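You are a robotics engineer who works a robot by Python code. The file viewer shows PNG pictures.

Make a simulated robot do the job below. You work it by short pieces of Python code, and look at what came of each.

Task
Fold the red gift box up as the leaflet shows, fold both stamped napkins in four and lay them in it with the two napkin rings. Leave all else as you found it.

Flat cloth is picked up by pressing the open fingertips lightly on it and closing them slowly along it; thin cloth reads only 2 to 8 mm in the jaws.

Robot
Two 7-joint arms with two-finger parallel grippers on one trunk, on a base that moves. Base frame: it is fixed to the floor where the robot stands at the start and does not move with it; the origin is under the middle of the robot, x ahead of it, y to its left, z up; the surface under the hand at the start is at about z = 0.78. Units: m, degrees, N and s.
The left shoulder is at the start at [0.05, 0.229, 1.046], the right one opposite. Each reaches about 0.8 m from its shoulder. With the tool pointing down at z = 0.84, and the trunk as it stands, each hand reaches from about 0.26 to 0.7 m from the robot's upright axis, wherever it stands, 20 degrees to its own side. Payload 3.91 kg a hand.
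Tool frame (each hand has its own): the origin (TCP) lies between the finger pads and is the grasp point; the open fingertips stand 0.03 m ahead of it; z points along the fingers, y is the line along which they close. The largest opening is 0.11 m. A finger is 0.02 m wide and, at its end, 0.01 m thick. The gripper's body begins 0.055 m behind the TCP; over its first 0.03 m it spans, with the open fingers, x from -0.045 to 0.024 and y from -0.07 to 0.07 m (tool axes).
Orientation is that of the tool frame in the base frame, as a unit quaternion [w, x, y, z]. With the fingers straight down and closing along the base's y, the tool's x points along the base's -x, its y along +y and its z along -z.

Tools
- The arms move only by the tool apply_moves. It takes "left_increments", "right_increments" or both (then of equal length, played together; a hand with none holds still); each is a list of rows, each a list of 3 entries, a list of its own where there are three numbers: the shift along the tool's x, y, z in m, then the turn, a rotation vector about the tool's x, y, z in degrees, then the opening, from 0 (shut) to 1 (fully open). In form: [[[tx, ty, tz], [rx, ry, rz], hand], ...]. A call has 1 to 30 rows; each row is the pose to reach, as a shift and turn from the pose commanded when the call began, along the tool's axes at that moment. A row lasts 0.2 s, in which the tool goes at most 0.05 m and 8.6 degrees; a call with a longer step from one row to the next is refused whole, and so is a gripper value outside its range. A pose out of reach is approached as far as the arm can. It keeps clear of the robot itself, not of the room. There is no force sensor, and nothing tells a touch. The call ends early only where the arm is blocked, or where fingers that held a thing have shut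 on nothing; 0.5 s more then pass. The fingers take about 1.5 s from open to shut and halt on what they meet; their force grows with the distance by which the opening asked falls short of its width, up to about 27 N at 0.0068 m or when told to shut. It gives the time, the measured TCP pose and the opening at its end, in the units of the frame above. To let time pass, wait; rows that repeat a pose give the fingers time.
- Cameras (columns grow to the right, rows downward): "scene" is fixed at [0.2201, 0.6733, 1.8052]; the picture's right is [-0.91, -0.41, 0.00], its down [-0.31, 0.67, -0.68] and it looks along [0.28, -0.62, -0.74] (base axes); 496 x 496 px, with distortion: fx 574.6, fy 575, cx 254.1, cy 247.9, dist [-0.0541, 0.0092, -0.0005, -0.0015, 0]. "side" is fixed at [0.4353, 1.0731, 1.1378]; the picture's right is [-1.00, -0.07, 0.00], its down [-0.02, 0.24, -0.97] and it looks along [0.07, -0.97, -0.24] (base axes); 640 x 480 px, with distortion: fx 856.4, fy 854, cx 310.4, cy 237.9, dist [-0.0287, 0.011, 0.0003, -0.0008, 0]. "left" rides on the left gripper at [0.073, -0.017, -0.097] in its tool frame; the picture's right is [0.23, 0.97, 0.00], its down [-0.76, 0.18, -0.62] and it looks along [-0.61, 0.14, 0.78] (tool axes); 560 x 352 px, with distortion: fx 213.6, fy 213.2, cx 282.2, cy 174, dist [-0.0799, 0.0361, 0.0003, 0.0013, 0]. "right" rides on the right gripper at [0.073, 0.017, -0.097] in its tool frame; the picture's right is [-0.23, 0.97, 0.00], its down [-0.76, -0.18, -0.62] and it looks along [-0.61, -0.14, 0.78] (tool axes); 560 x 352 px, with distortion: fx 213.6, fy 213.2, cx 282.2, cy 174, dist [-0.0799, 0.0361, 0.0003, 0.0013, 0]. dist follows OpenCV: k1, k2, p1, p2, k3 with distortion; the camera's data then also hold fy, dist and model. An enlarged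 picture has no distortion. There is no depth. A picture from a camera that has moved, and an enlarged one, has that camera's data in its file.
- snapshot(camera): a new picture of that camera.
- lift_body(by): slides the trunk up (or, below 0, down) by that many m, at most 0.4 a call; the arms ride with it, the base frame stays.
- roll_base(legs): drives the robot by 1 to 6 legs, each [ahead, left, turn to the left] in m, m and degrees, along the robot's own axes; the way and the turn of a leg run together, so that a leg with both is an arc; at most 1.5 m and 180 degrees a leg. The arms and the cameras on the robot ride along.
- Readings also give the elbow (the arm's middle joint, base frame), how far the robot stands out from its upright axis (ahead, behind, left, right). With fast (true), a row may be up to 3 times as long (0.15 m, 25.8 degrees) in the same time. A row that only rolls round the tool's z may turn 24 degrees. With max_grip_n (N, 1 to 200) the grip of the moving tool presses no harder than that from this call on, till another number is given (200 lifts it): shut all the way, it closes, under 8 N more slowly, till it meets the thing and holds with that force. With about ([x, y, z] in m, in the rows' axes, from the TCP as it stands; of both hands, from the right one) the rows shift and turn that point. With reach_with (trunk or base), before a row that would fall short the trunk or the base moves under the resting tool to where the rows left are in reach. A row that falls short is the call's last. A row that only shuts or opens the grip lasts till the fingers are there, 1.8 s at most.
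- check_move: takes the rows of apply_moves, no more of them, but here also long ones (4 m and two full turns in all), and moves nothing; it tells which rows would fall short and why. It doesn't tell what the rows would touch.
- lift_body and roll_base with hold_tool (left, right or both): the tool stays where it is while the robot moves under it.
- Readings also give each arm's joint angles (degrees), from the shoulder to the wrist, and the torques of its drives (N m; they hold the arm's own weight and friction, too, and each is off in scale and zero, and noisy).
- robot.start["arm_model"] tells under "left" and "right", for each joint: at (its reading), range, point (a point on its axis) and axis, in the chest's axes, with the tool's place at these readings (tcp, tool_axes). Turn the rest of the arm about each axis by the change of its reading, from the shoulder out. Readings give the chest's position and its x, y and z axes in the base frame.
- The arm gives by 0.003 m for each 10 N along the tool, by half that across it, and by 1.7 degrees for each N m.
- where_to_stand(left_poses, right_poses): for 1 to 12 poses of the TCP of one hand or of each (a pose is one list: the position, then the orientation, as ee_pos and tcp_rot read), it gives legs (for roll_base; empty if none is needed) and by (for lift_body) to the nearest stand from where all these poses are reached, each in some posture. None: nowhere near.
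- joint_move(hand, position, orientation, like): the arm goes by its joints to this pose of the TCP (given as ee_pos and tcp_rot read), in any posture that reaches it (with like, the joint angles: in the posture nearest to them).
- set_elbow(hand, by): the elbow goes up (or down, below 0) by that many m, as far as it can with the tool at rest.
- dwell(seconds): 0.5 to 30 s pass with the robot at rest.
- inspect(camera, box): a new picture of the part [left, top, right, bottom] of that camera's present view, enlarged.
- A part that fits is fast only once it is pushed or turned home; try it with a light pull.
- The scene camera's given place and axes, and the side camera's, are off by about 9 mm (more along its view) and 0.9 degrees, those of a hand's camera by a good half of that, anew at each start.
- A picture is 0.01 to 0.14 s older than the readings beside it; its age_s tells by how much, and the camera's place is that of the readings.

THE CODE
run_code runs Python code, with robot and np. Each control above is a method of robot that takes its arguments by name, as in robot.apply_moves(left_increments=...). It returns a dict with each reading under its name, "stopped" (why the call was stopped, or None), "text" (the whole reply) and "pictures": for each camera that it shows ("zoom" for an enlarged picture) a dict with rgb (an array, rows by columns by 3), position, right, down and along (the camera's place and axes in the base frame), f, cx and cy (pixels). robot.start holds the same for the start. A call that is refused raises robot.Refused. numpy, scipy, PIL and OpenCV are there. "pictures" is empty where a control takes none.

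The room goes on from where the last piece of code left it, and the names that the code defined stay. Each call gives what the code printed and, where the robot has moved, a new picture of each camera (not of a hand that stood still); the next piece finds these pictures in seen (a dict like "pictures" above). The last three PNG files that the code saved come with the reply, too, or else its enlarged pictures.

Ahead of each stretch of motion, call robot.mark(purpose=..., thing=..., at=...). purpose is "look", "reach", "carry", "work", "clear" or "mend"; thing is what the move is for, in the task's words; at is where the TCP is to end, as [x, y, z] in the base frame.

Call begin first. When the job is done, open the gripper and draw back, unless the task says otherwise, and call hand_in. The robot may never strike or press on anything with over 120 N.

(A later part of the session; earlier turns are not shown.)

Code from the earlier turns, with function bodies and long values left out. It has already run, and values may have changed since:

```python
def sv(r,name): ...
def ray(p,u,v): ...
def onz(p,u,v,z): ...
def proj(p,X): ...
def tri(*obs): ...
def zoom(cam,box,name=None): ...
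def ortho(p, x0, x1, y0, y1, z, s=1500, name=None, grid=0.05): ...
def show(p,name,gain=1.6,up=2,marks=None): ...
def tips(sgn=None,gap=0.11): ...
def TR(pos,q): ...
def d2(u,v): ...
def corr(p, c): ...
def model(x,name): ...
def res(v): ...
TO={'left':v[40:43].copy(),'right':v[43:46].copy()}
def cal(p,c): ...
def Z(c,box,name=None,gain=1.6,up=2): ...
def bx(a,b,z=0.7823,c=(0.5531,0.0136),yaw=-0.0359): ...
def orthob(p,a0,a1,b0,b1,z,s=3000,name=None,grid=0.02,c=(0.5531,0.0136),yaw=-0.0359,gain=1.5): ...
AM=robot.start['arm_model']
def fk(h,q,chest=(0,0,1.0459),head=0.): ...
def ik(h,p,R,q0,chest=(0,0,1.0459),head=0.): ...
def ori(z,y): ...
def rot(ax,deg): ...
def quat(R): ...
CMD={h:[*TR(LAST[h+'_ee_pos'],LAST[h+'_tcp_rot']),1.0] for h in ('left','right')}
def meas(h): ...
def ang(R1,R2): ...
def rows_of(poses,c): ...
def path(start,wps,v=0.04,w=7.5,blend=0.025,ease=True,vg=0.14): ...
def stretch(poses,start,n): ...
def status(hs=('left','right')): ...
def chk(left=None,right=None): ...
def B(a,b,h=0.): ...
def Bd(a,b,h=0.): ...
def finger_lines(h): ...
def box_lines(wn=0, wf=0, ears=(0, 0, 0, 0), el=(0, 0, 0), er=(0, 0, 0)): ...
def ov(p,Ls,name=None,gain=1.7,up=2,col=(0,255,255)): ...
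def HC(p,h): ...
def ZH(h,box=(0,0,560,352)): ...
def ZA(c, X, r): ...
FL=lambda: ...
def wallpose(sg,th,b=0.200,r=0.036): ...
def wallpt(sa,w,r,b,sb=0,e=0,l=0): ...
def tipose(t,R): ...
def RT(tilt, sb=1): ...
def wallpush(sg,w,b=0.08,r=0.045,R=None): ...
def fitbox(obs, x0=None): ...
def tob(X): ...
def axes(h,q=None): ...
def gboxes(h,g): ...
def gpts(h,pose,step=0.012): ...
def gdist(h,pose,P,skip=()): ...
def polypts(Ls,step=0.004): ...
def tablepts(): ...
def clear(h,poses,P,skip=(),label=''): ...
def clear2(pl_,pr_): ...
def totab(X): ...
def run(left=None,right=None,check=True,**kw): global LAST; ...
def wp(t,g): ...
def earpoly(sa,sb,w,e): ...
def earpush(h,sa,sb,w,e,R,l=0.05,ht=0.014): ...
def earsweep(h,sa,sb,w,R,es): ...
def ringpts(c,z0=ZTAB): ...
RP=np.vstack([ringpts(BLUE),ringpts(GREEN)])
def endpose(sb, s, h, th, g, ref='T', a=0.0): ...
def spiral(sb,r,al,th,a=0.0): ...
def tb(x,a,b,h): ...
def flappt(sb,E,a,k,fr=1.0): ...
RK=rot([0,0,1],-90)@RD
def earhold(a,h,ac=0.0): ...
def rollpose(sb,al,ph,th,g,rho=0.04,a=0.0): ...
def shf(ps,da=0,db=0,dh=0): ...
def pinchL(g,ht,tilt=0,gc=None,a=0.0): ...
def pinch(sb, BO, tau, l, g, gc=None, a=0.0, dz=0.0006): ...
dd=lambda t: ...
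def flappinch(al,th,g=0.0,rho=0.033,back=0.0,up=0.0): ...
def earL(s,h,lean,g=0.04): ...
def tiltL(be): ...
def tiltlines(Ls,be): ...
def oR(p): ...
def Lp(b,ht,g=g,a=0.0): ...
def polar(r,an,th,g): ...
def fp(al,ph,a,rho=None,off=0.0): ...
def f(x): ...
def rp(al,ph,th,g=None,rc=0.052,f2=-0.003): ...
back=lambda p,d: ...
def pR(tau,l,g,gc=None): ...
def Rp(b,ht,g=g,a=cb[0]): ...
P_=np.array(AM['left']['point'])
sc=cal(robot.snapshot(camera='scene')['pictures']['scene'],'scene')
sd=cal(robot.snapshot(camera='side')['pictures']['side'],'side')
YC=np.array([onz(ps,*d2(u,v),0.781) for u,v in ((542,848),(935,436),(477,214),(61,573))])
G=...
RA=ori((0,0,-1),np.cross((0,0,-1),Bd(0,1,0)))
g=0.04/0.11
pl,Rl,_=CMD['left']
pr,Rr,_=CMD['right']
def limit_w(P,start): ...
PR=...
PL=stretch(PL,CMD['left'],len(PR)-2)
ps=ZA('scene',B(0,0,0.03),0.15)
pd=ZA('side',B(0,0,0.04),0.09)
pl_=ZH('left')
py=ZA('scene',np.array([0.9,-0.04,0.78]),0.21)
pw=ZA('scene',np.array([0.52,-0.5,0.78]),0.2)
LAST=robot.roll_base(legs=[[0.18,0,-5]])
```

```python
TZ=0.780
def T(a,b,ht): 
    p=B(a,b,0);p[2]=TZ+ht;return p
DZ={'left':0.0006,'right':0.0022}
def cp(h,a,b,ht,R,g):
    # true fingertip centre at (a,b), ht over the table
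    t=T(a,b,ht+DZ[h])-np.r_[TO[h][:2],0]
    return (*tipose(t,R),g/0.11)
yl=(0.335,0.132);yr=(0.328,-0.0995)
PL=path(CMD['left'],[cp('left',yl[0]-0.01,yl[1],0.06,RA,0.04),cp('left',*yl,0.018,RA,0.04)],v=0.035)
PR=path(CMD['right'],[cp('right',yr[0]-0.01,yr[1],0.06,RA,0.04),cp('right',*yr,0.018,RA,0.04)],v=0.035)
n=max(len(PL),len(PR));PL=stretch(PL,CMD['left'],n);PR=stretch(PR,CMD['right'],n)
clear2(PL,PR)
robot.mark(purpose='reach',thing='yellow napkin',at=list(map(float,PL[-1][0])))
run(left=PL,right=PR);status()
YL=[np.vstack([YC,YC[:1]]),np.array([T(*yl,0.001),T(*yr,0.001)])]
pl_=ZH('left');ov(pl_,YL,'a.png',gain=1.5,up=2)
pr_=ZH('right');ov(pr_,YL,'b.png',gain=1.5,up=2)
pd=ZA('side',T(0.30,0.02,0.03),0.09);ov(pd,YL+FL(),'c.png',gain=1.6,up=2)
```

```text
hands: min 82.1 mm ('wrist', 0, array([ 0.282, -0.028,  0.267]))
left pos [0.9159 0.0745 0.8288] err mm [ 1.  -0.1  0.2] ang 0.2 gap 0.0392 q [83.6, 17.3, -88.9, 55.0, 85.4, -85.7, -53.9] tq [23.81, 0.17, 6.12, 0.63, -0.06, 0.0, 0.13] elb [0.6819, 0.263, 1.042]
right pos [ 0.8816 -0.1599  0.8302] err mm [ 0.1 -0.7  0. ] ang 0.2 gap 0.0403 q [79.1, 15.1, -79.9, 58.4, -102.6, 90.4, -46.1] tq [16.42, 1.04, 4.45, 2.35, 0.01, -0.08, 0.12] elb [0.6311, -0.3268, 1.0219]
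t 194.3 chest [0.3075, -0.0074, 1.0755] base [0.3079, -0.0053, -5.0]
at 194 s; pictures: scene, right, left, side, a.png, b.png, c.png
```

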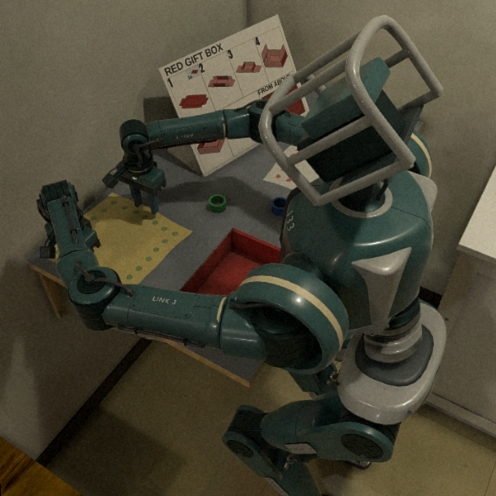

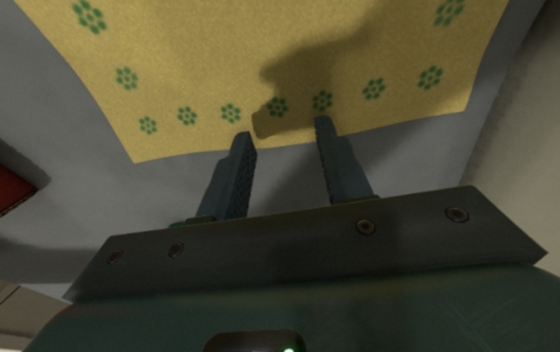

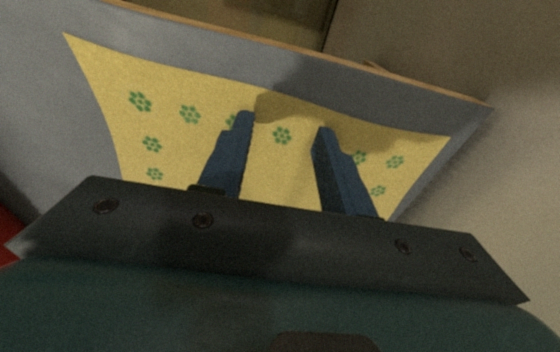

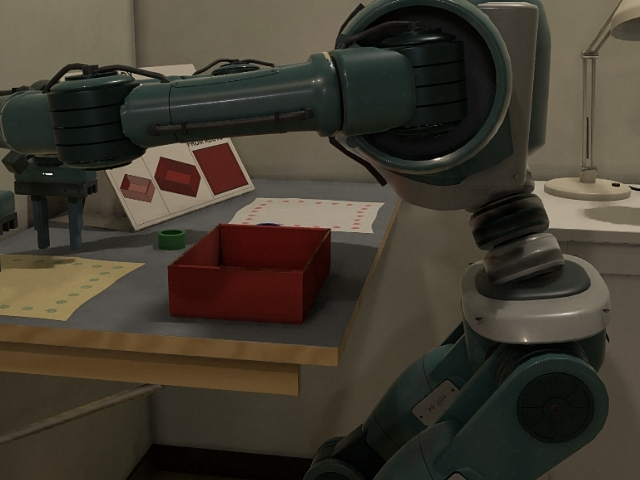

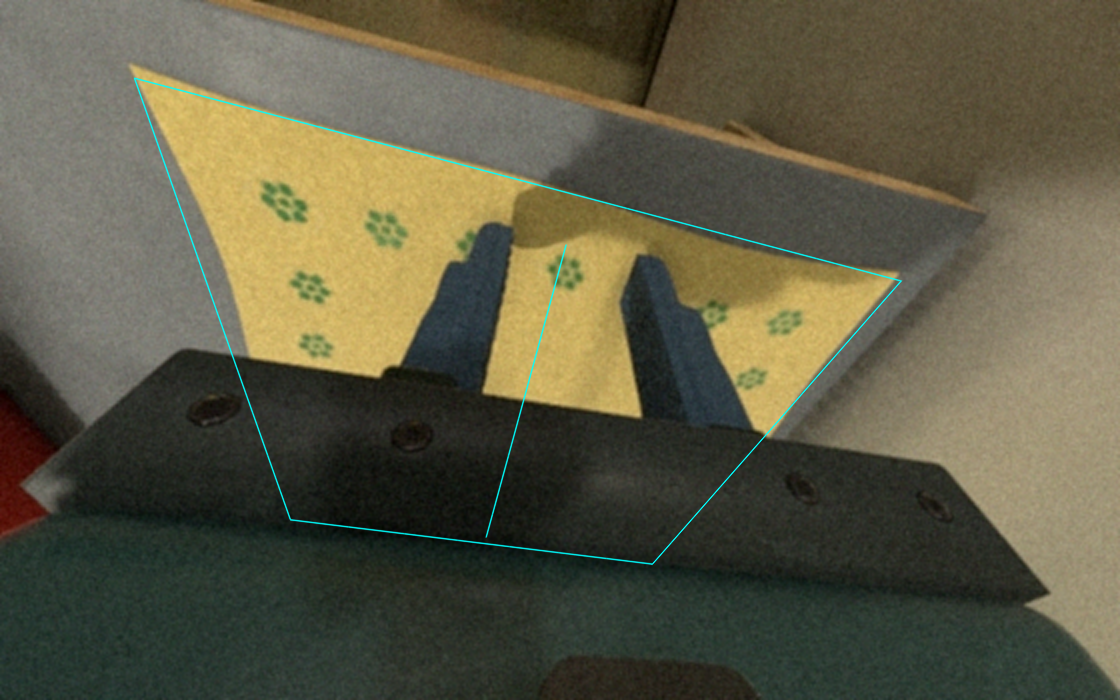

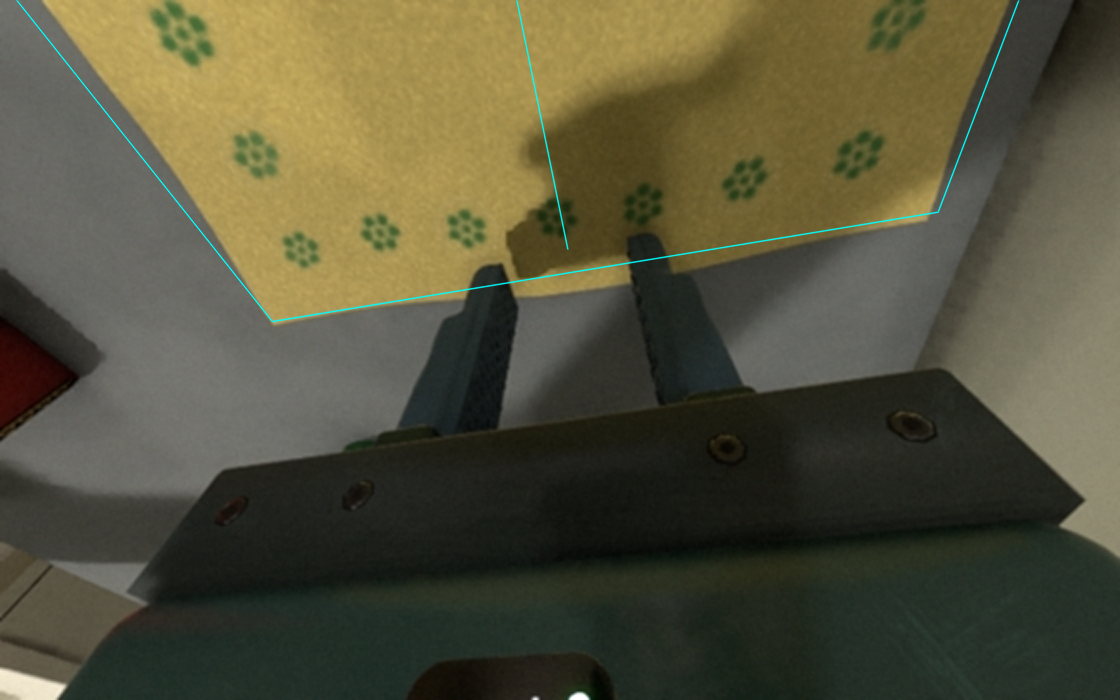

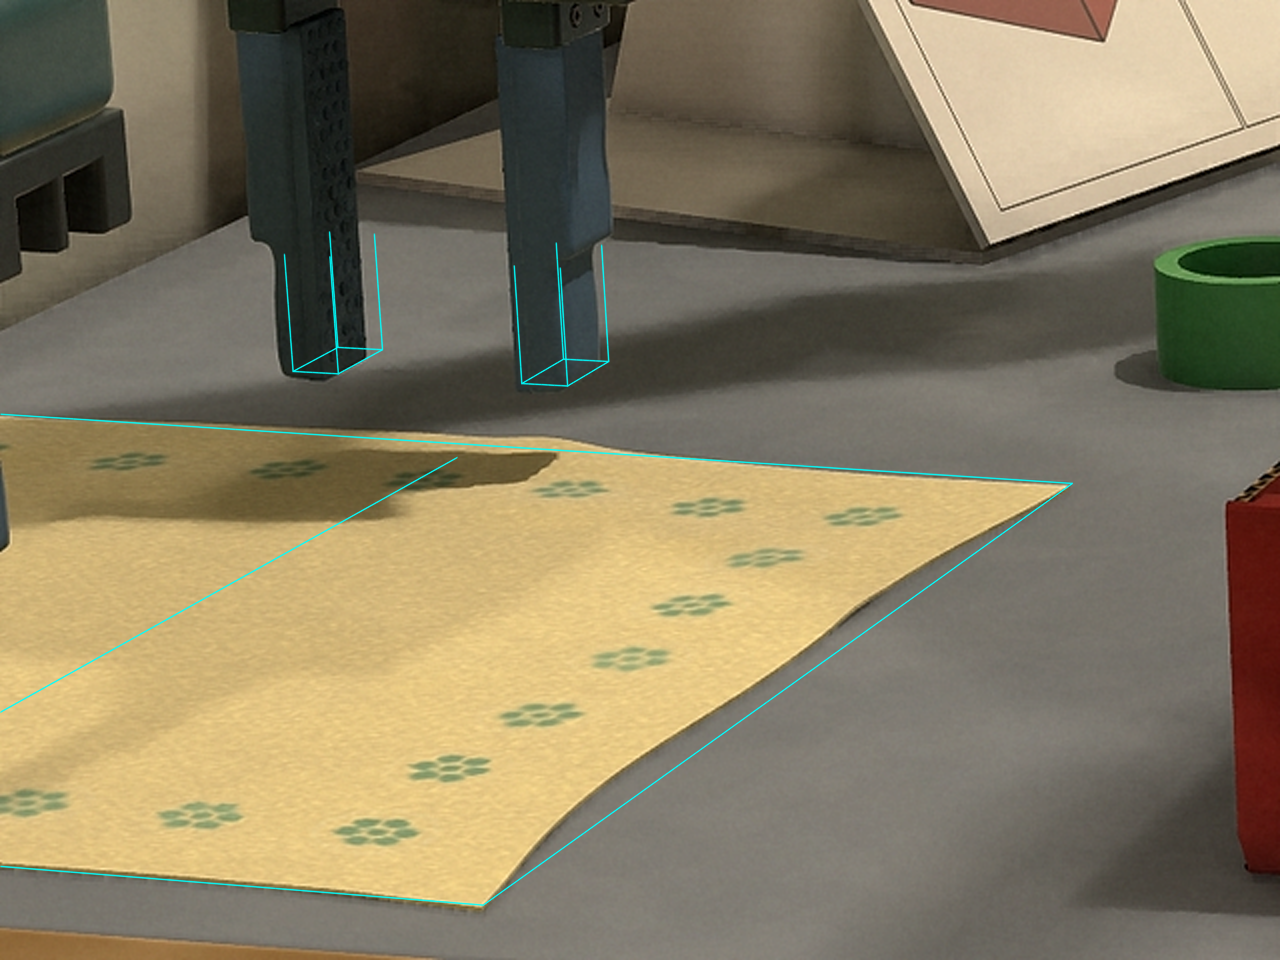

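```python
yl=(0.3335,0.135);yr=(0.3255,-0.1015)
PL=[cp('left',*yl,h_,RA,0.04) for h_ in (0.011,0.004,0.0005,-0.0008)]
PR=[cp('right',*yr,h_,RA,0.04) for h_ in (0.011,0.004,0.0005,-0.0008)]
robot.mark(purpose='reach',thing='yellow napkin',at=list(map(float,PL[-1][0])))
run(left=PL,right=PR);status()
```

```text
left pos [0.9144 0.0775 0.8126] err mm [ 0.6 -0.3  2.8] ang 0.2 gap 0.0392 q [82.8, 17.5, -90.9, 54.9, 86.1, -83.5, -54.0] tq [19.89, -0.63, 4.47, 0.11, -0.01, 0.05, 0.09] elb [0.682, 0.265, 1.0369]
right pos [ 0.8785 -0.1606  0.8125] err mm [-0.3  0.3  1.1] ang 0.3 gap 0.0374 q [77.5, 15.4, -80.5, 58.8, -103.3, 88.7, -46.0] tq [15.55, 1.63, 4.33, 2.3, 0.03, 0.01, 0.11] elb [0.6288, -0.329, 1.0119]
t 195.7 chest [0.3073, -0.0074, 1.0749] base [0.3079, -0.0053, -5.0]
at 196 s; pictures: scene, right, left, side
```

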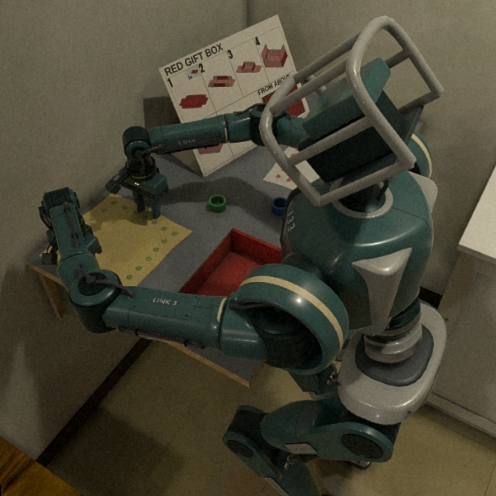

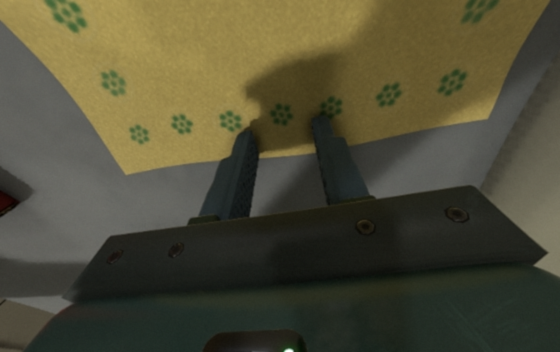

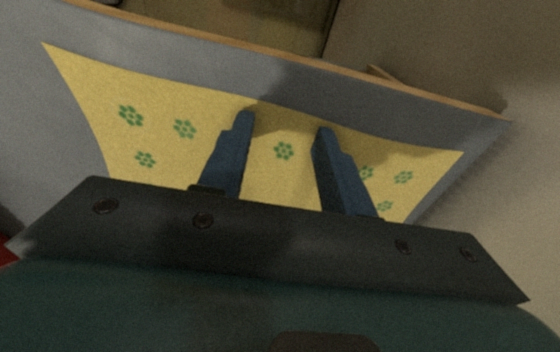

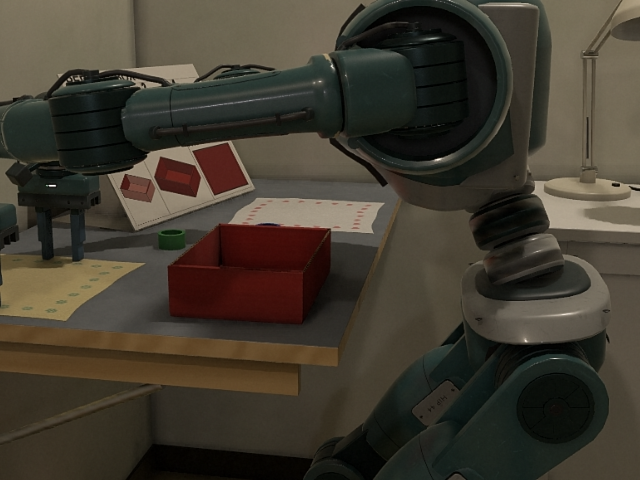

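```python
pl=cp('left',*yl,0.0,RA,0.0);pr=cp('right',*yr,-0.0016,RA,0.0)
robot.mark(purpose='reach',thing='yellow napkin',at=list(map(float,pl[0])))
run(left=[pl]*7,right=[pr]*7,max_grip_n=12);status()
pl_=ZH('left');ov(pl_,[],'a.png',gain=1.5,up=2)
pr_=ZH('right');ov(pr_,[],'b.png',gain=1.5,up=2)
pd=ZA('side',T(0.30,0.02,0.03),0.09);ov(pd,[],'c.png',gain=1.6,up=2)
```

```text
left pos [0.9142 0.0774 0.8126] err mm [ 0.4 -0.4  2. ] ang 0.4 gap 0.0022 q [82.8, 17.6, -90.8, 55.3, 85.8, -83.4, -53.6] tq [20.84, -0.34, 5.06, 0.44, 0.1, 0.0, 0.08] elb [0.6811, 0.2649, 1.037]
right pos [ 0.879  -0.1606  0.8124] err mm [0.2 0.3 1.8] ang 0.4 gap 0.0022 q [77.6, 15.3, -80.7, 58.7, -103.6, 88.7, -45.7] tq [14.46, 1.1, 3.84, 2.11, 0.02, 0.01, 0.12] elb [0.6288, -0.328, 1.0131]
t 199.3 chest [0.3074, -0.0073, 1.0748] base [0.3079, -0.0053, -5.0]
at 199 s; pictures: scene, right, left, side, a.png, b.png, c.png
```

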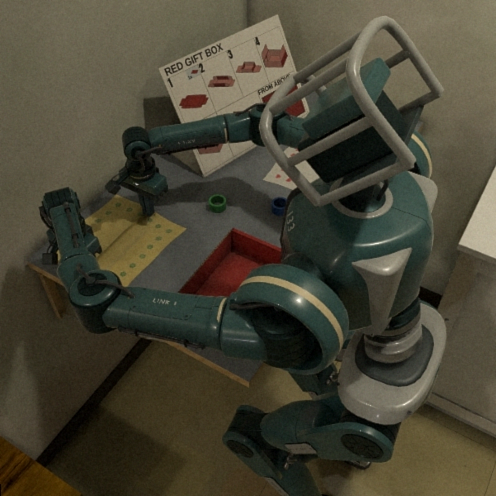

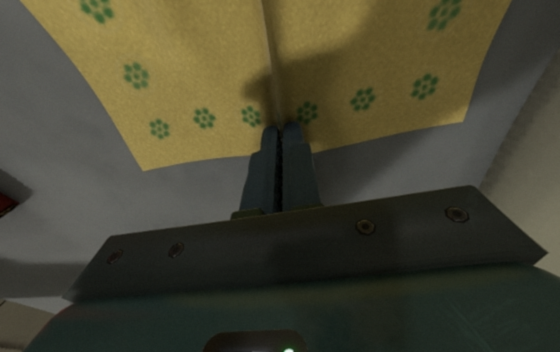

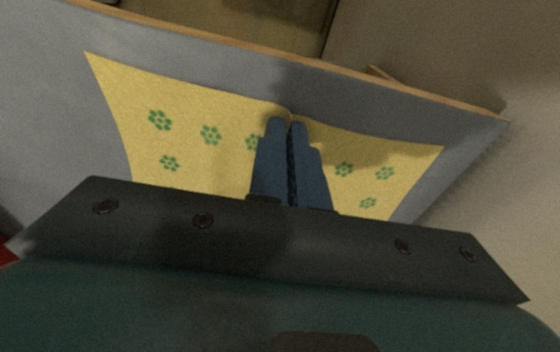

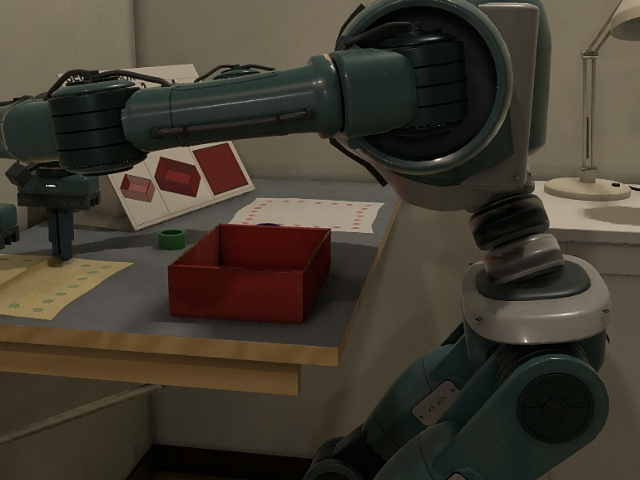

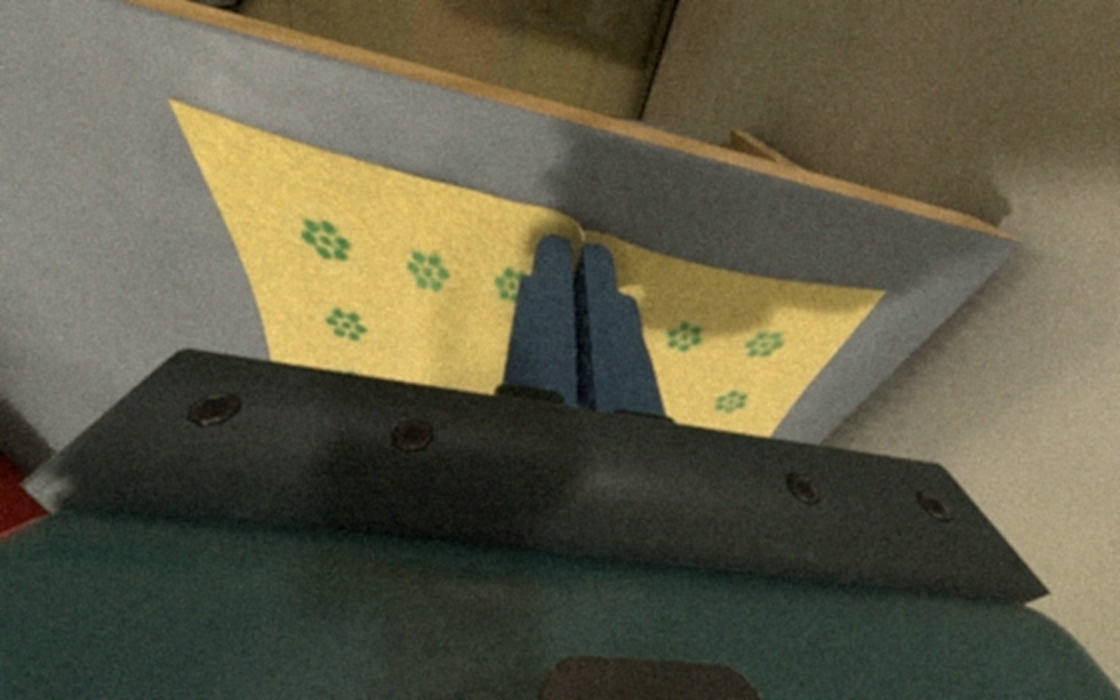

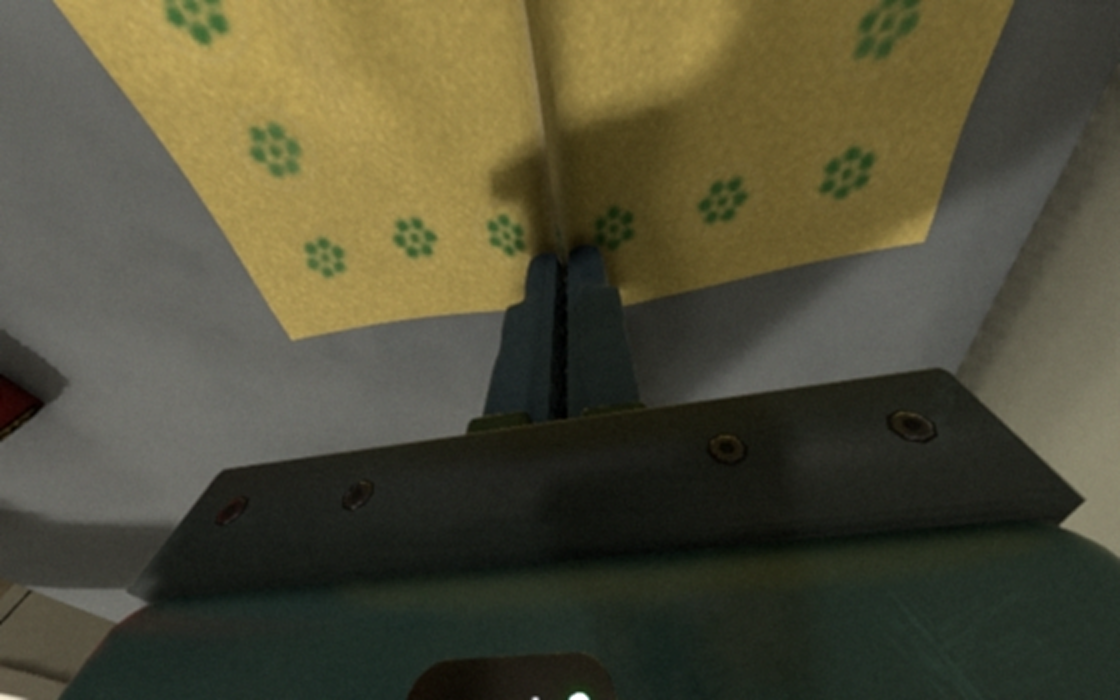

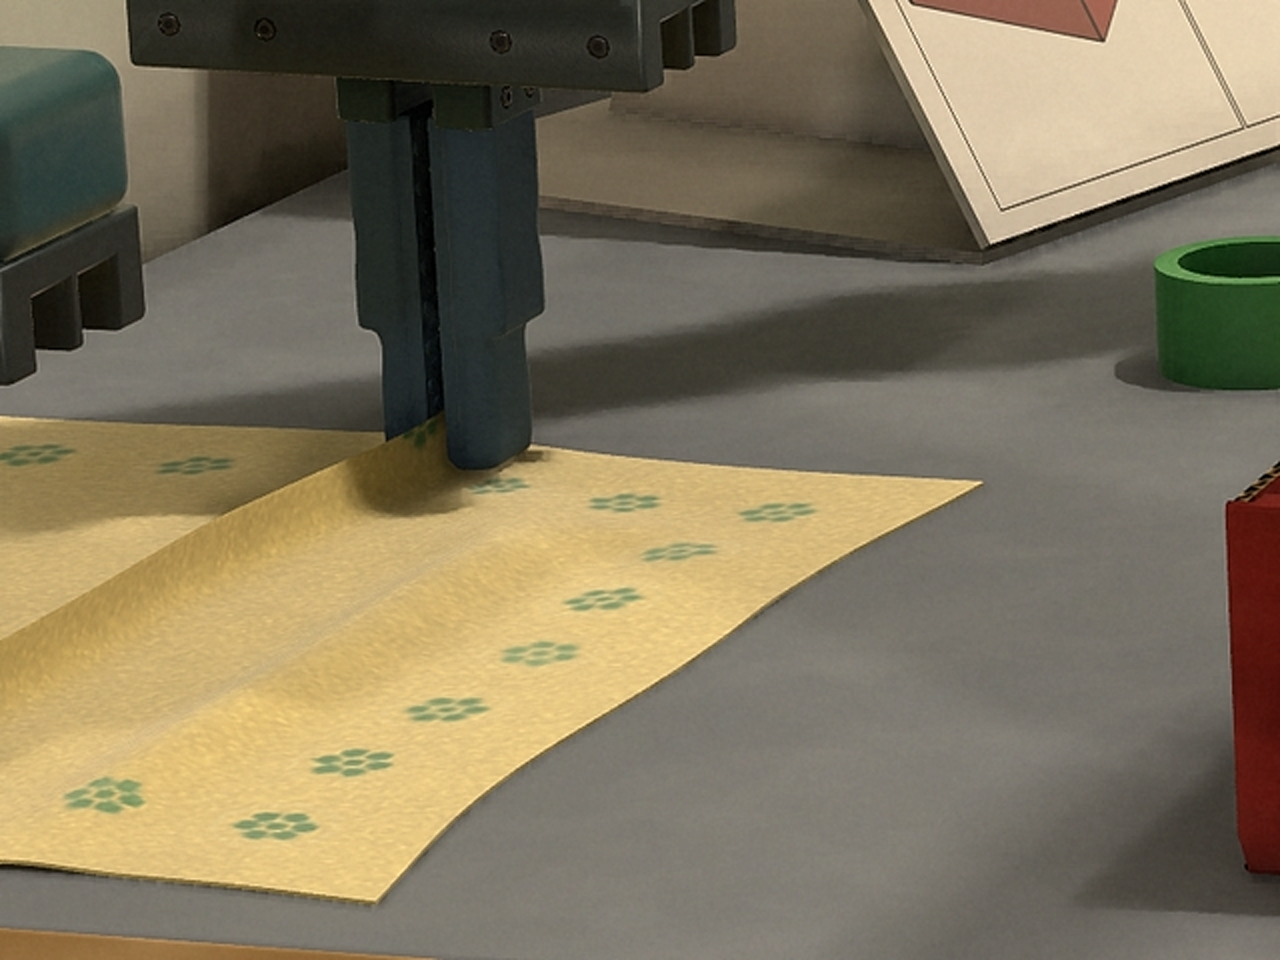

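```python
def both(keys,kl,kr,v=0.025,blend=0.02,w=5):
    PL=path(CMD['left'],[kl(*k[:-1])+(k[-1],) for k in keys],blend=blend,w=w)
    PR=path(CMD['right'],[kr(*k[:-1])+(k[-1],) for k in keys],blend=blend,w=w)
    n=max(len(PL),len(PR));return stretch(PL,CMD['left'],n),stretch(PR,CMD['right'],n)
RP_=lambda pitch:rot(Bd(0,1,0),-pitch)@RA    # body leans toward -a
kl=lambda da,ht,pitch,g:cp('left',yl[0]+da,yl[1],ht,RP_(pitch),g)
kr=lambda da,ht,pitch,g:cp('right',yr[0]+da,yr[1],ht,RP_(pitch),g)
print(RP_(10)[:,2])
PL,PR=both([(0,0.09,0,0,0.022),(-0.012,0.135,0,0,0.022)],kl,kr)
robot.mark(purpose='work',thing='yellow napkin, first fold',at=list(map(float,PL[-1][0])))
run(left=PL,right=PR);status()
pd=ZA('side',T(0.28,0.02,0.07),0.11);ov(pd,[],'c.png',gain=1.6,up=2)
ps=ZA('scene',T(0.28,0.02,0.05),0.2);ov(ps,[],'b.png',gain=1.6,up=2)
```

```text
[ 0.1725 -0.0197 -0.9848]
left pos [0.9021 0.079  0.9459] err mm [ 0.2 -0.1  0.3] ang 0.3 gap 0.0022 q [94.5, 20.4, -86.1, 61.3, 91.0, -96.6, -50.3] tq [22.86, -0.39, 6.27, -0.41, -0.14, -0.1, 0.04] elb [0.6801, 0.2799, 1.0999]
right pos [ 0.8671 -0.1594  0.9475] err mm [0.2 0.2 0.3] ang 0.3 gap 0.0022 q [89.4, 17.1, -76.0, 64.2, -96.9, 102.1, -42.2] tq [16.47, 1.14, 4.99, 1.36, 0.0, 0.2, 0.03] elb [0.6331, -0.3381, 1.077]
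t 201.4 chest [0.3077, -0.0076, 1.0749] base [0.3079, -0.0053, -5.0]
at 202 s; pictures: scene, right, left, side, c.png, b.png
```

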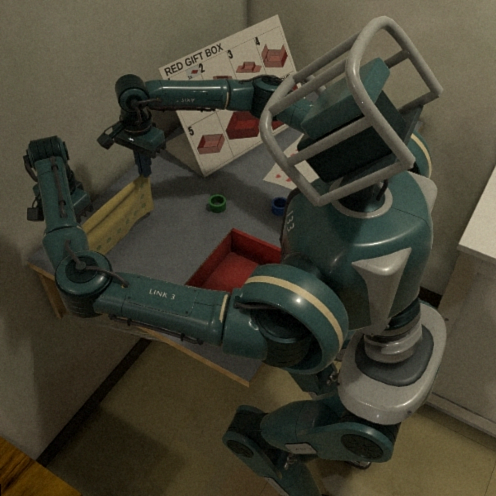

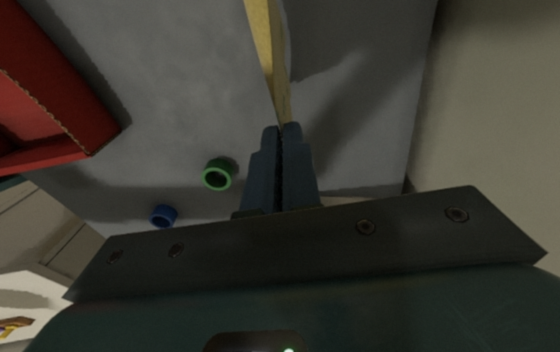

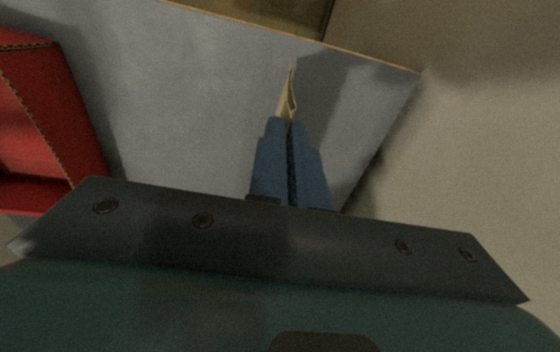

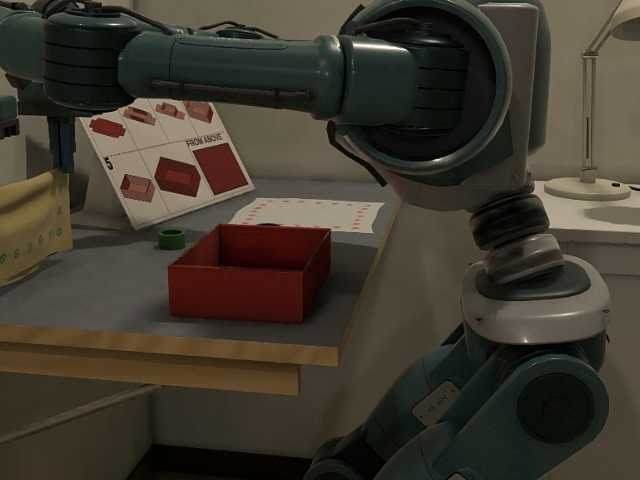

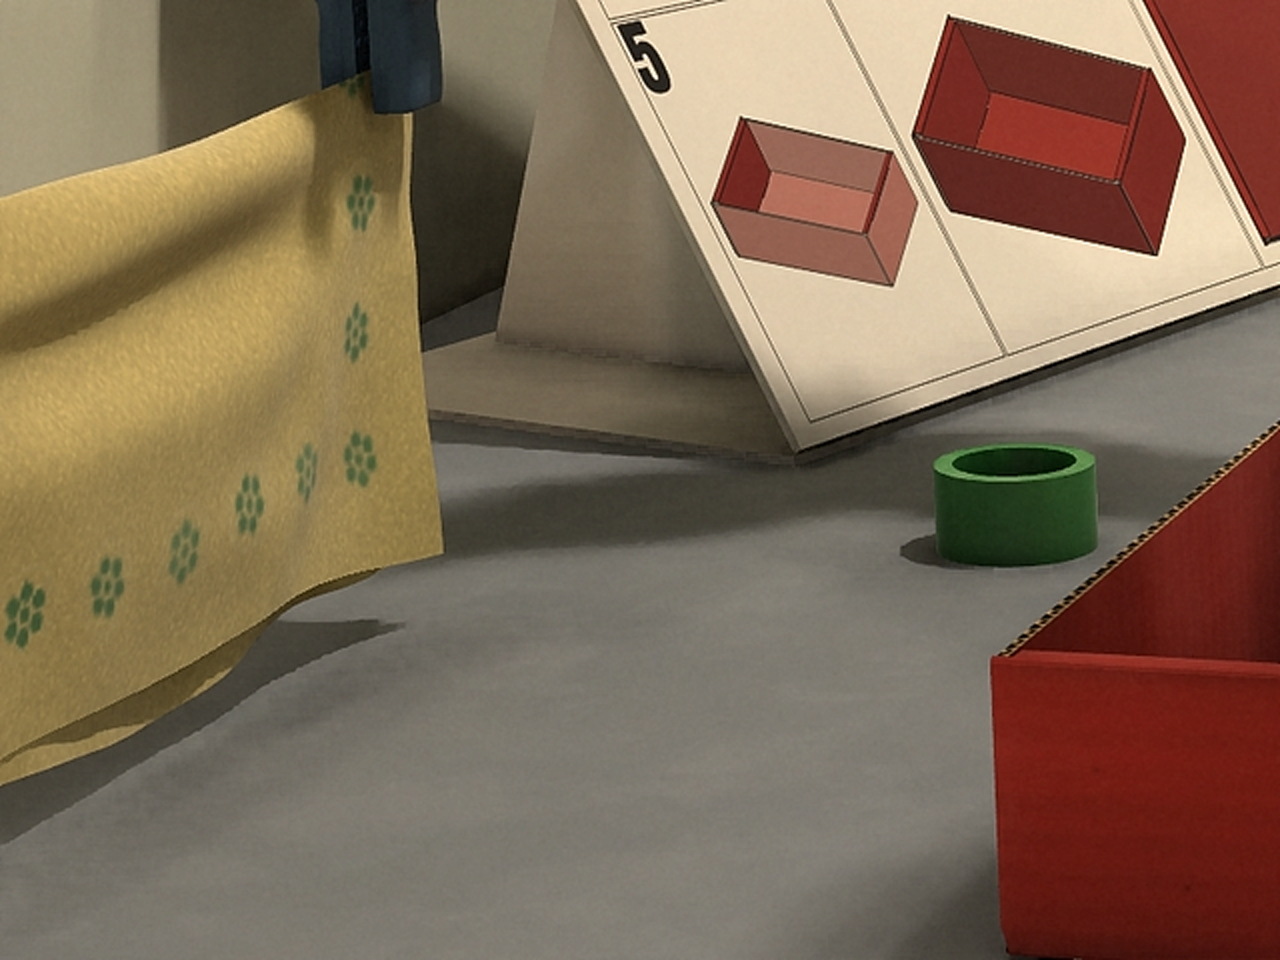

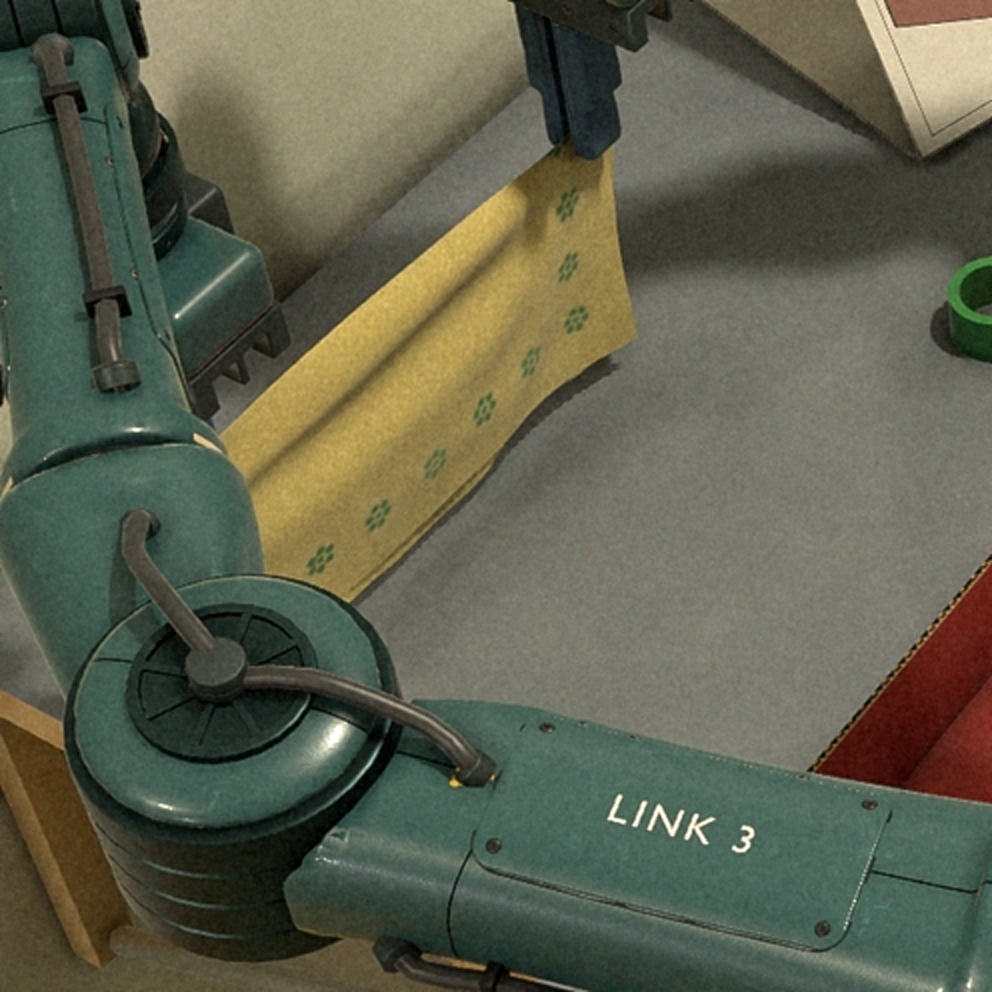

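```python
def mk(h,p0,p1):
    def k(u,a,ht,pitch,g):
        return cp(h,a+(1-u)*(p0[0]-0.3295),p0[1]+u*(p1-p0[1]),ht,RP_(pitch),g)
    return k
kl=mk('left',yl,0.118);kr=mk('right',yr,-0.1185)
PL,PR=both([(0.7,0.295,0.127,0,0,0.022),(1,0.25,0.097,2,0,0.022),(1,0.20,0.060,5,0,0.02),(1,0.168,0.028,8,0,0.016),(1,0.149,0.0065,10,0,0.012)],kl,kr,blend=0.012)
BX=np.vstack([np.array([B(a,b,0.064) for b in np.linspace(-.114,.114,40)]) for a in(-0.083,0.083)]+[np.array([B(a,b,0.065) for a in np.linspace(-.083,.083,30)]) for b in(-0.114,-0.105,0.105,0.114)])
rel=[(1,0.149,0.0065,10,0.014),(1,0.149,0.0075,10,0.026),(1,0.148,0.016,9,0.03),(1,0.147,0.035,7,0.03),(1,0.147,0.055,4,0.03),(1,0.147,0.065,2,0.03)]
RL=[kl(*k) for k in rel];RR=[kr(*k) for k in rel]
clear('left',PL+RL,BX,label='box');clear('right',PR+RR,BX,label='box');clear('right',PR+RR,RP,label='ring');print(len(PL))
robot.mark(purpose='work',thing='yellow napkin, first fold',at=list(map(float,PL[-1][0])))
run(left=PL,right=PR);status()
pd=ZA('side',T(0.2,0.02,0.03),0.09);ov(pd,[],'a.png',gain=1.6,up=2)
robot.mark(purpose='clear',thing='yellow napkin',at=list(map(float,RL[-1][0])))
run(left=RL,right=RR,max_grip_n=200);status()
pd=ZA('side',T(0.2,0.02,0.03),0.09);ov(pd,[],'c.png',gain=1.6,up=2)
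ps=ZA('scene',T(0.2,0.0,0.0),0.18);ov(ps,[],'b.png',gain=1.6,up=2)
```

```text
box min 10.4 mm row 13 / 20 body at [0.066 0.105 0.065]
box min 12.0 mm row 13 / 20 body at [ 0.066 -0.114  0.065]
ring min 57.3 mm row 10 / 20 tip+ at [ 0.187 -0.187  0.022]
14
left pos [0.7236 0.0819 0.8162] err mm [ 0.2 -0.5 -0.4] ang 0.1 gap 0.0022 q [81.5, 40.2, -94.7, 118.3, 69.5, -82.2, -11.5] tq [16.38, -0.2, 7.08, 0.64, -0.06, -0.23, 0.05] elb [0.639, 0.3789, 1.0372]
right pos [ 0.6967 -0.1571  0.8184] err mm [0.3 0.1 0.2] ang 0.3 gap 0.0022 q [71.7, 38.5, -83.5, 118.9, -114.6, 90.7, -9.3] tq [11.0, 2.3, 5.25, 2.47, -0.16, 0.14, 0.12] elb [0.565, -0.438, 0.9979]
t 205.4 chest [0.3076, -0.0075, 1.0757] base [0.3079, -0.0053, -5.0]
left pos [0.725  0.0822 0.8751] err mm [-0.5  0.1 -0.5] ang 0.5 gap 0.0299 q [88.1, 39.2, -89.7, 114.1, 86.0, -89.0, -16.6] tq [16.83, 0.04, 7.36, 0.26, -0.03, 0.0, 0.09] elb [0.644, 0.3752, 1.0669]
right pos [ 0.6992 -0.1584  0.8767] err mm [ 0.7 -0.9 -0.5] ang 0.3 gap 0.0299 q [77.7, 36.9, -77.4, 114.5, -99.1, 98.3, -12.6] tq [11.49, 2.16, 5.42, 1.92, -0.04, -0.07, 0.06] elb [0.5769, -0.4321, 1.0241]
t 207.8 chest [0.3076, -0.0076, 1.0752] base [0.3079, -0.0053, -5.0]
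at 208 s; pictures: scene, right, left, side, a.png, c.png, b.png
```

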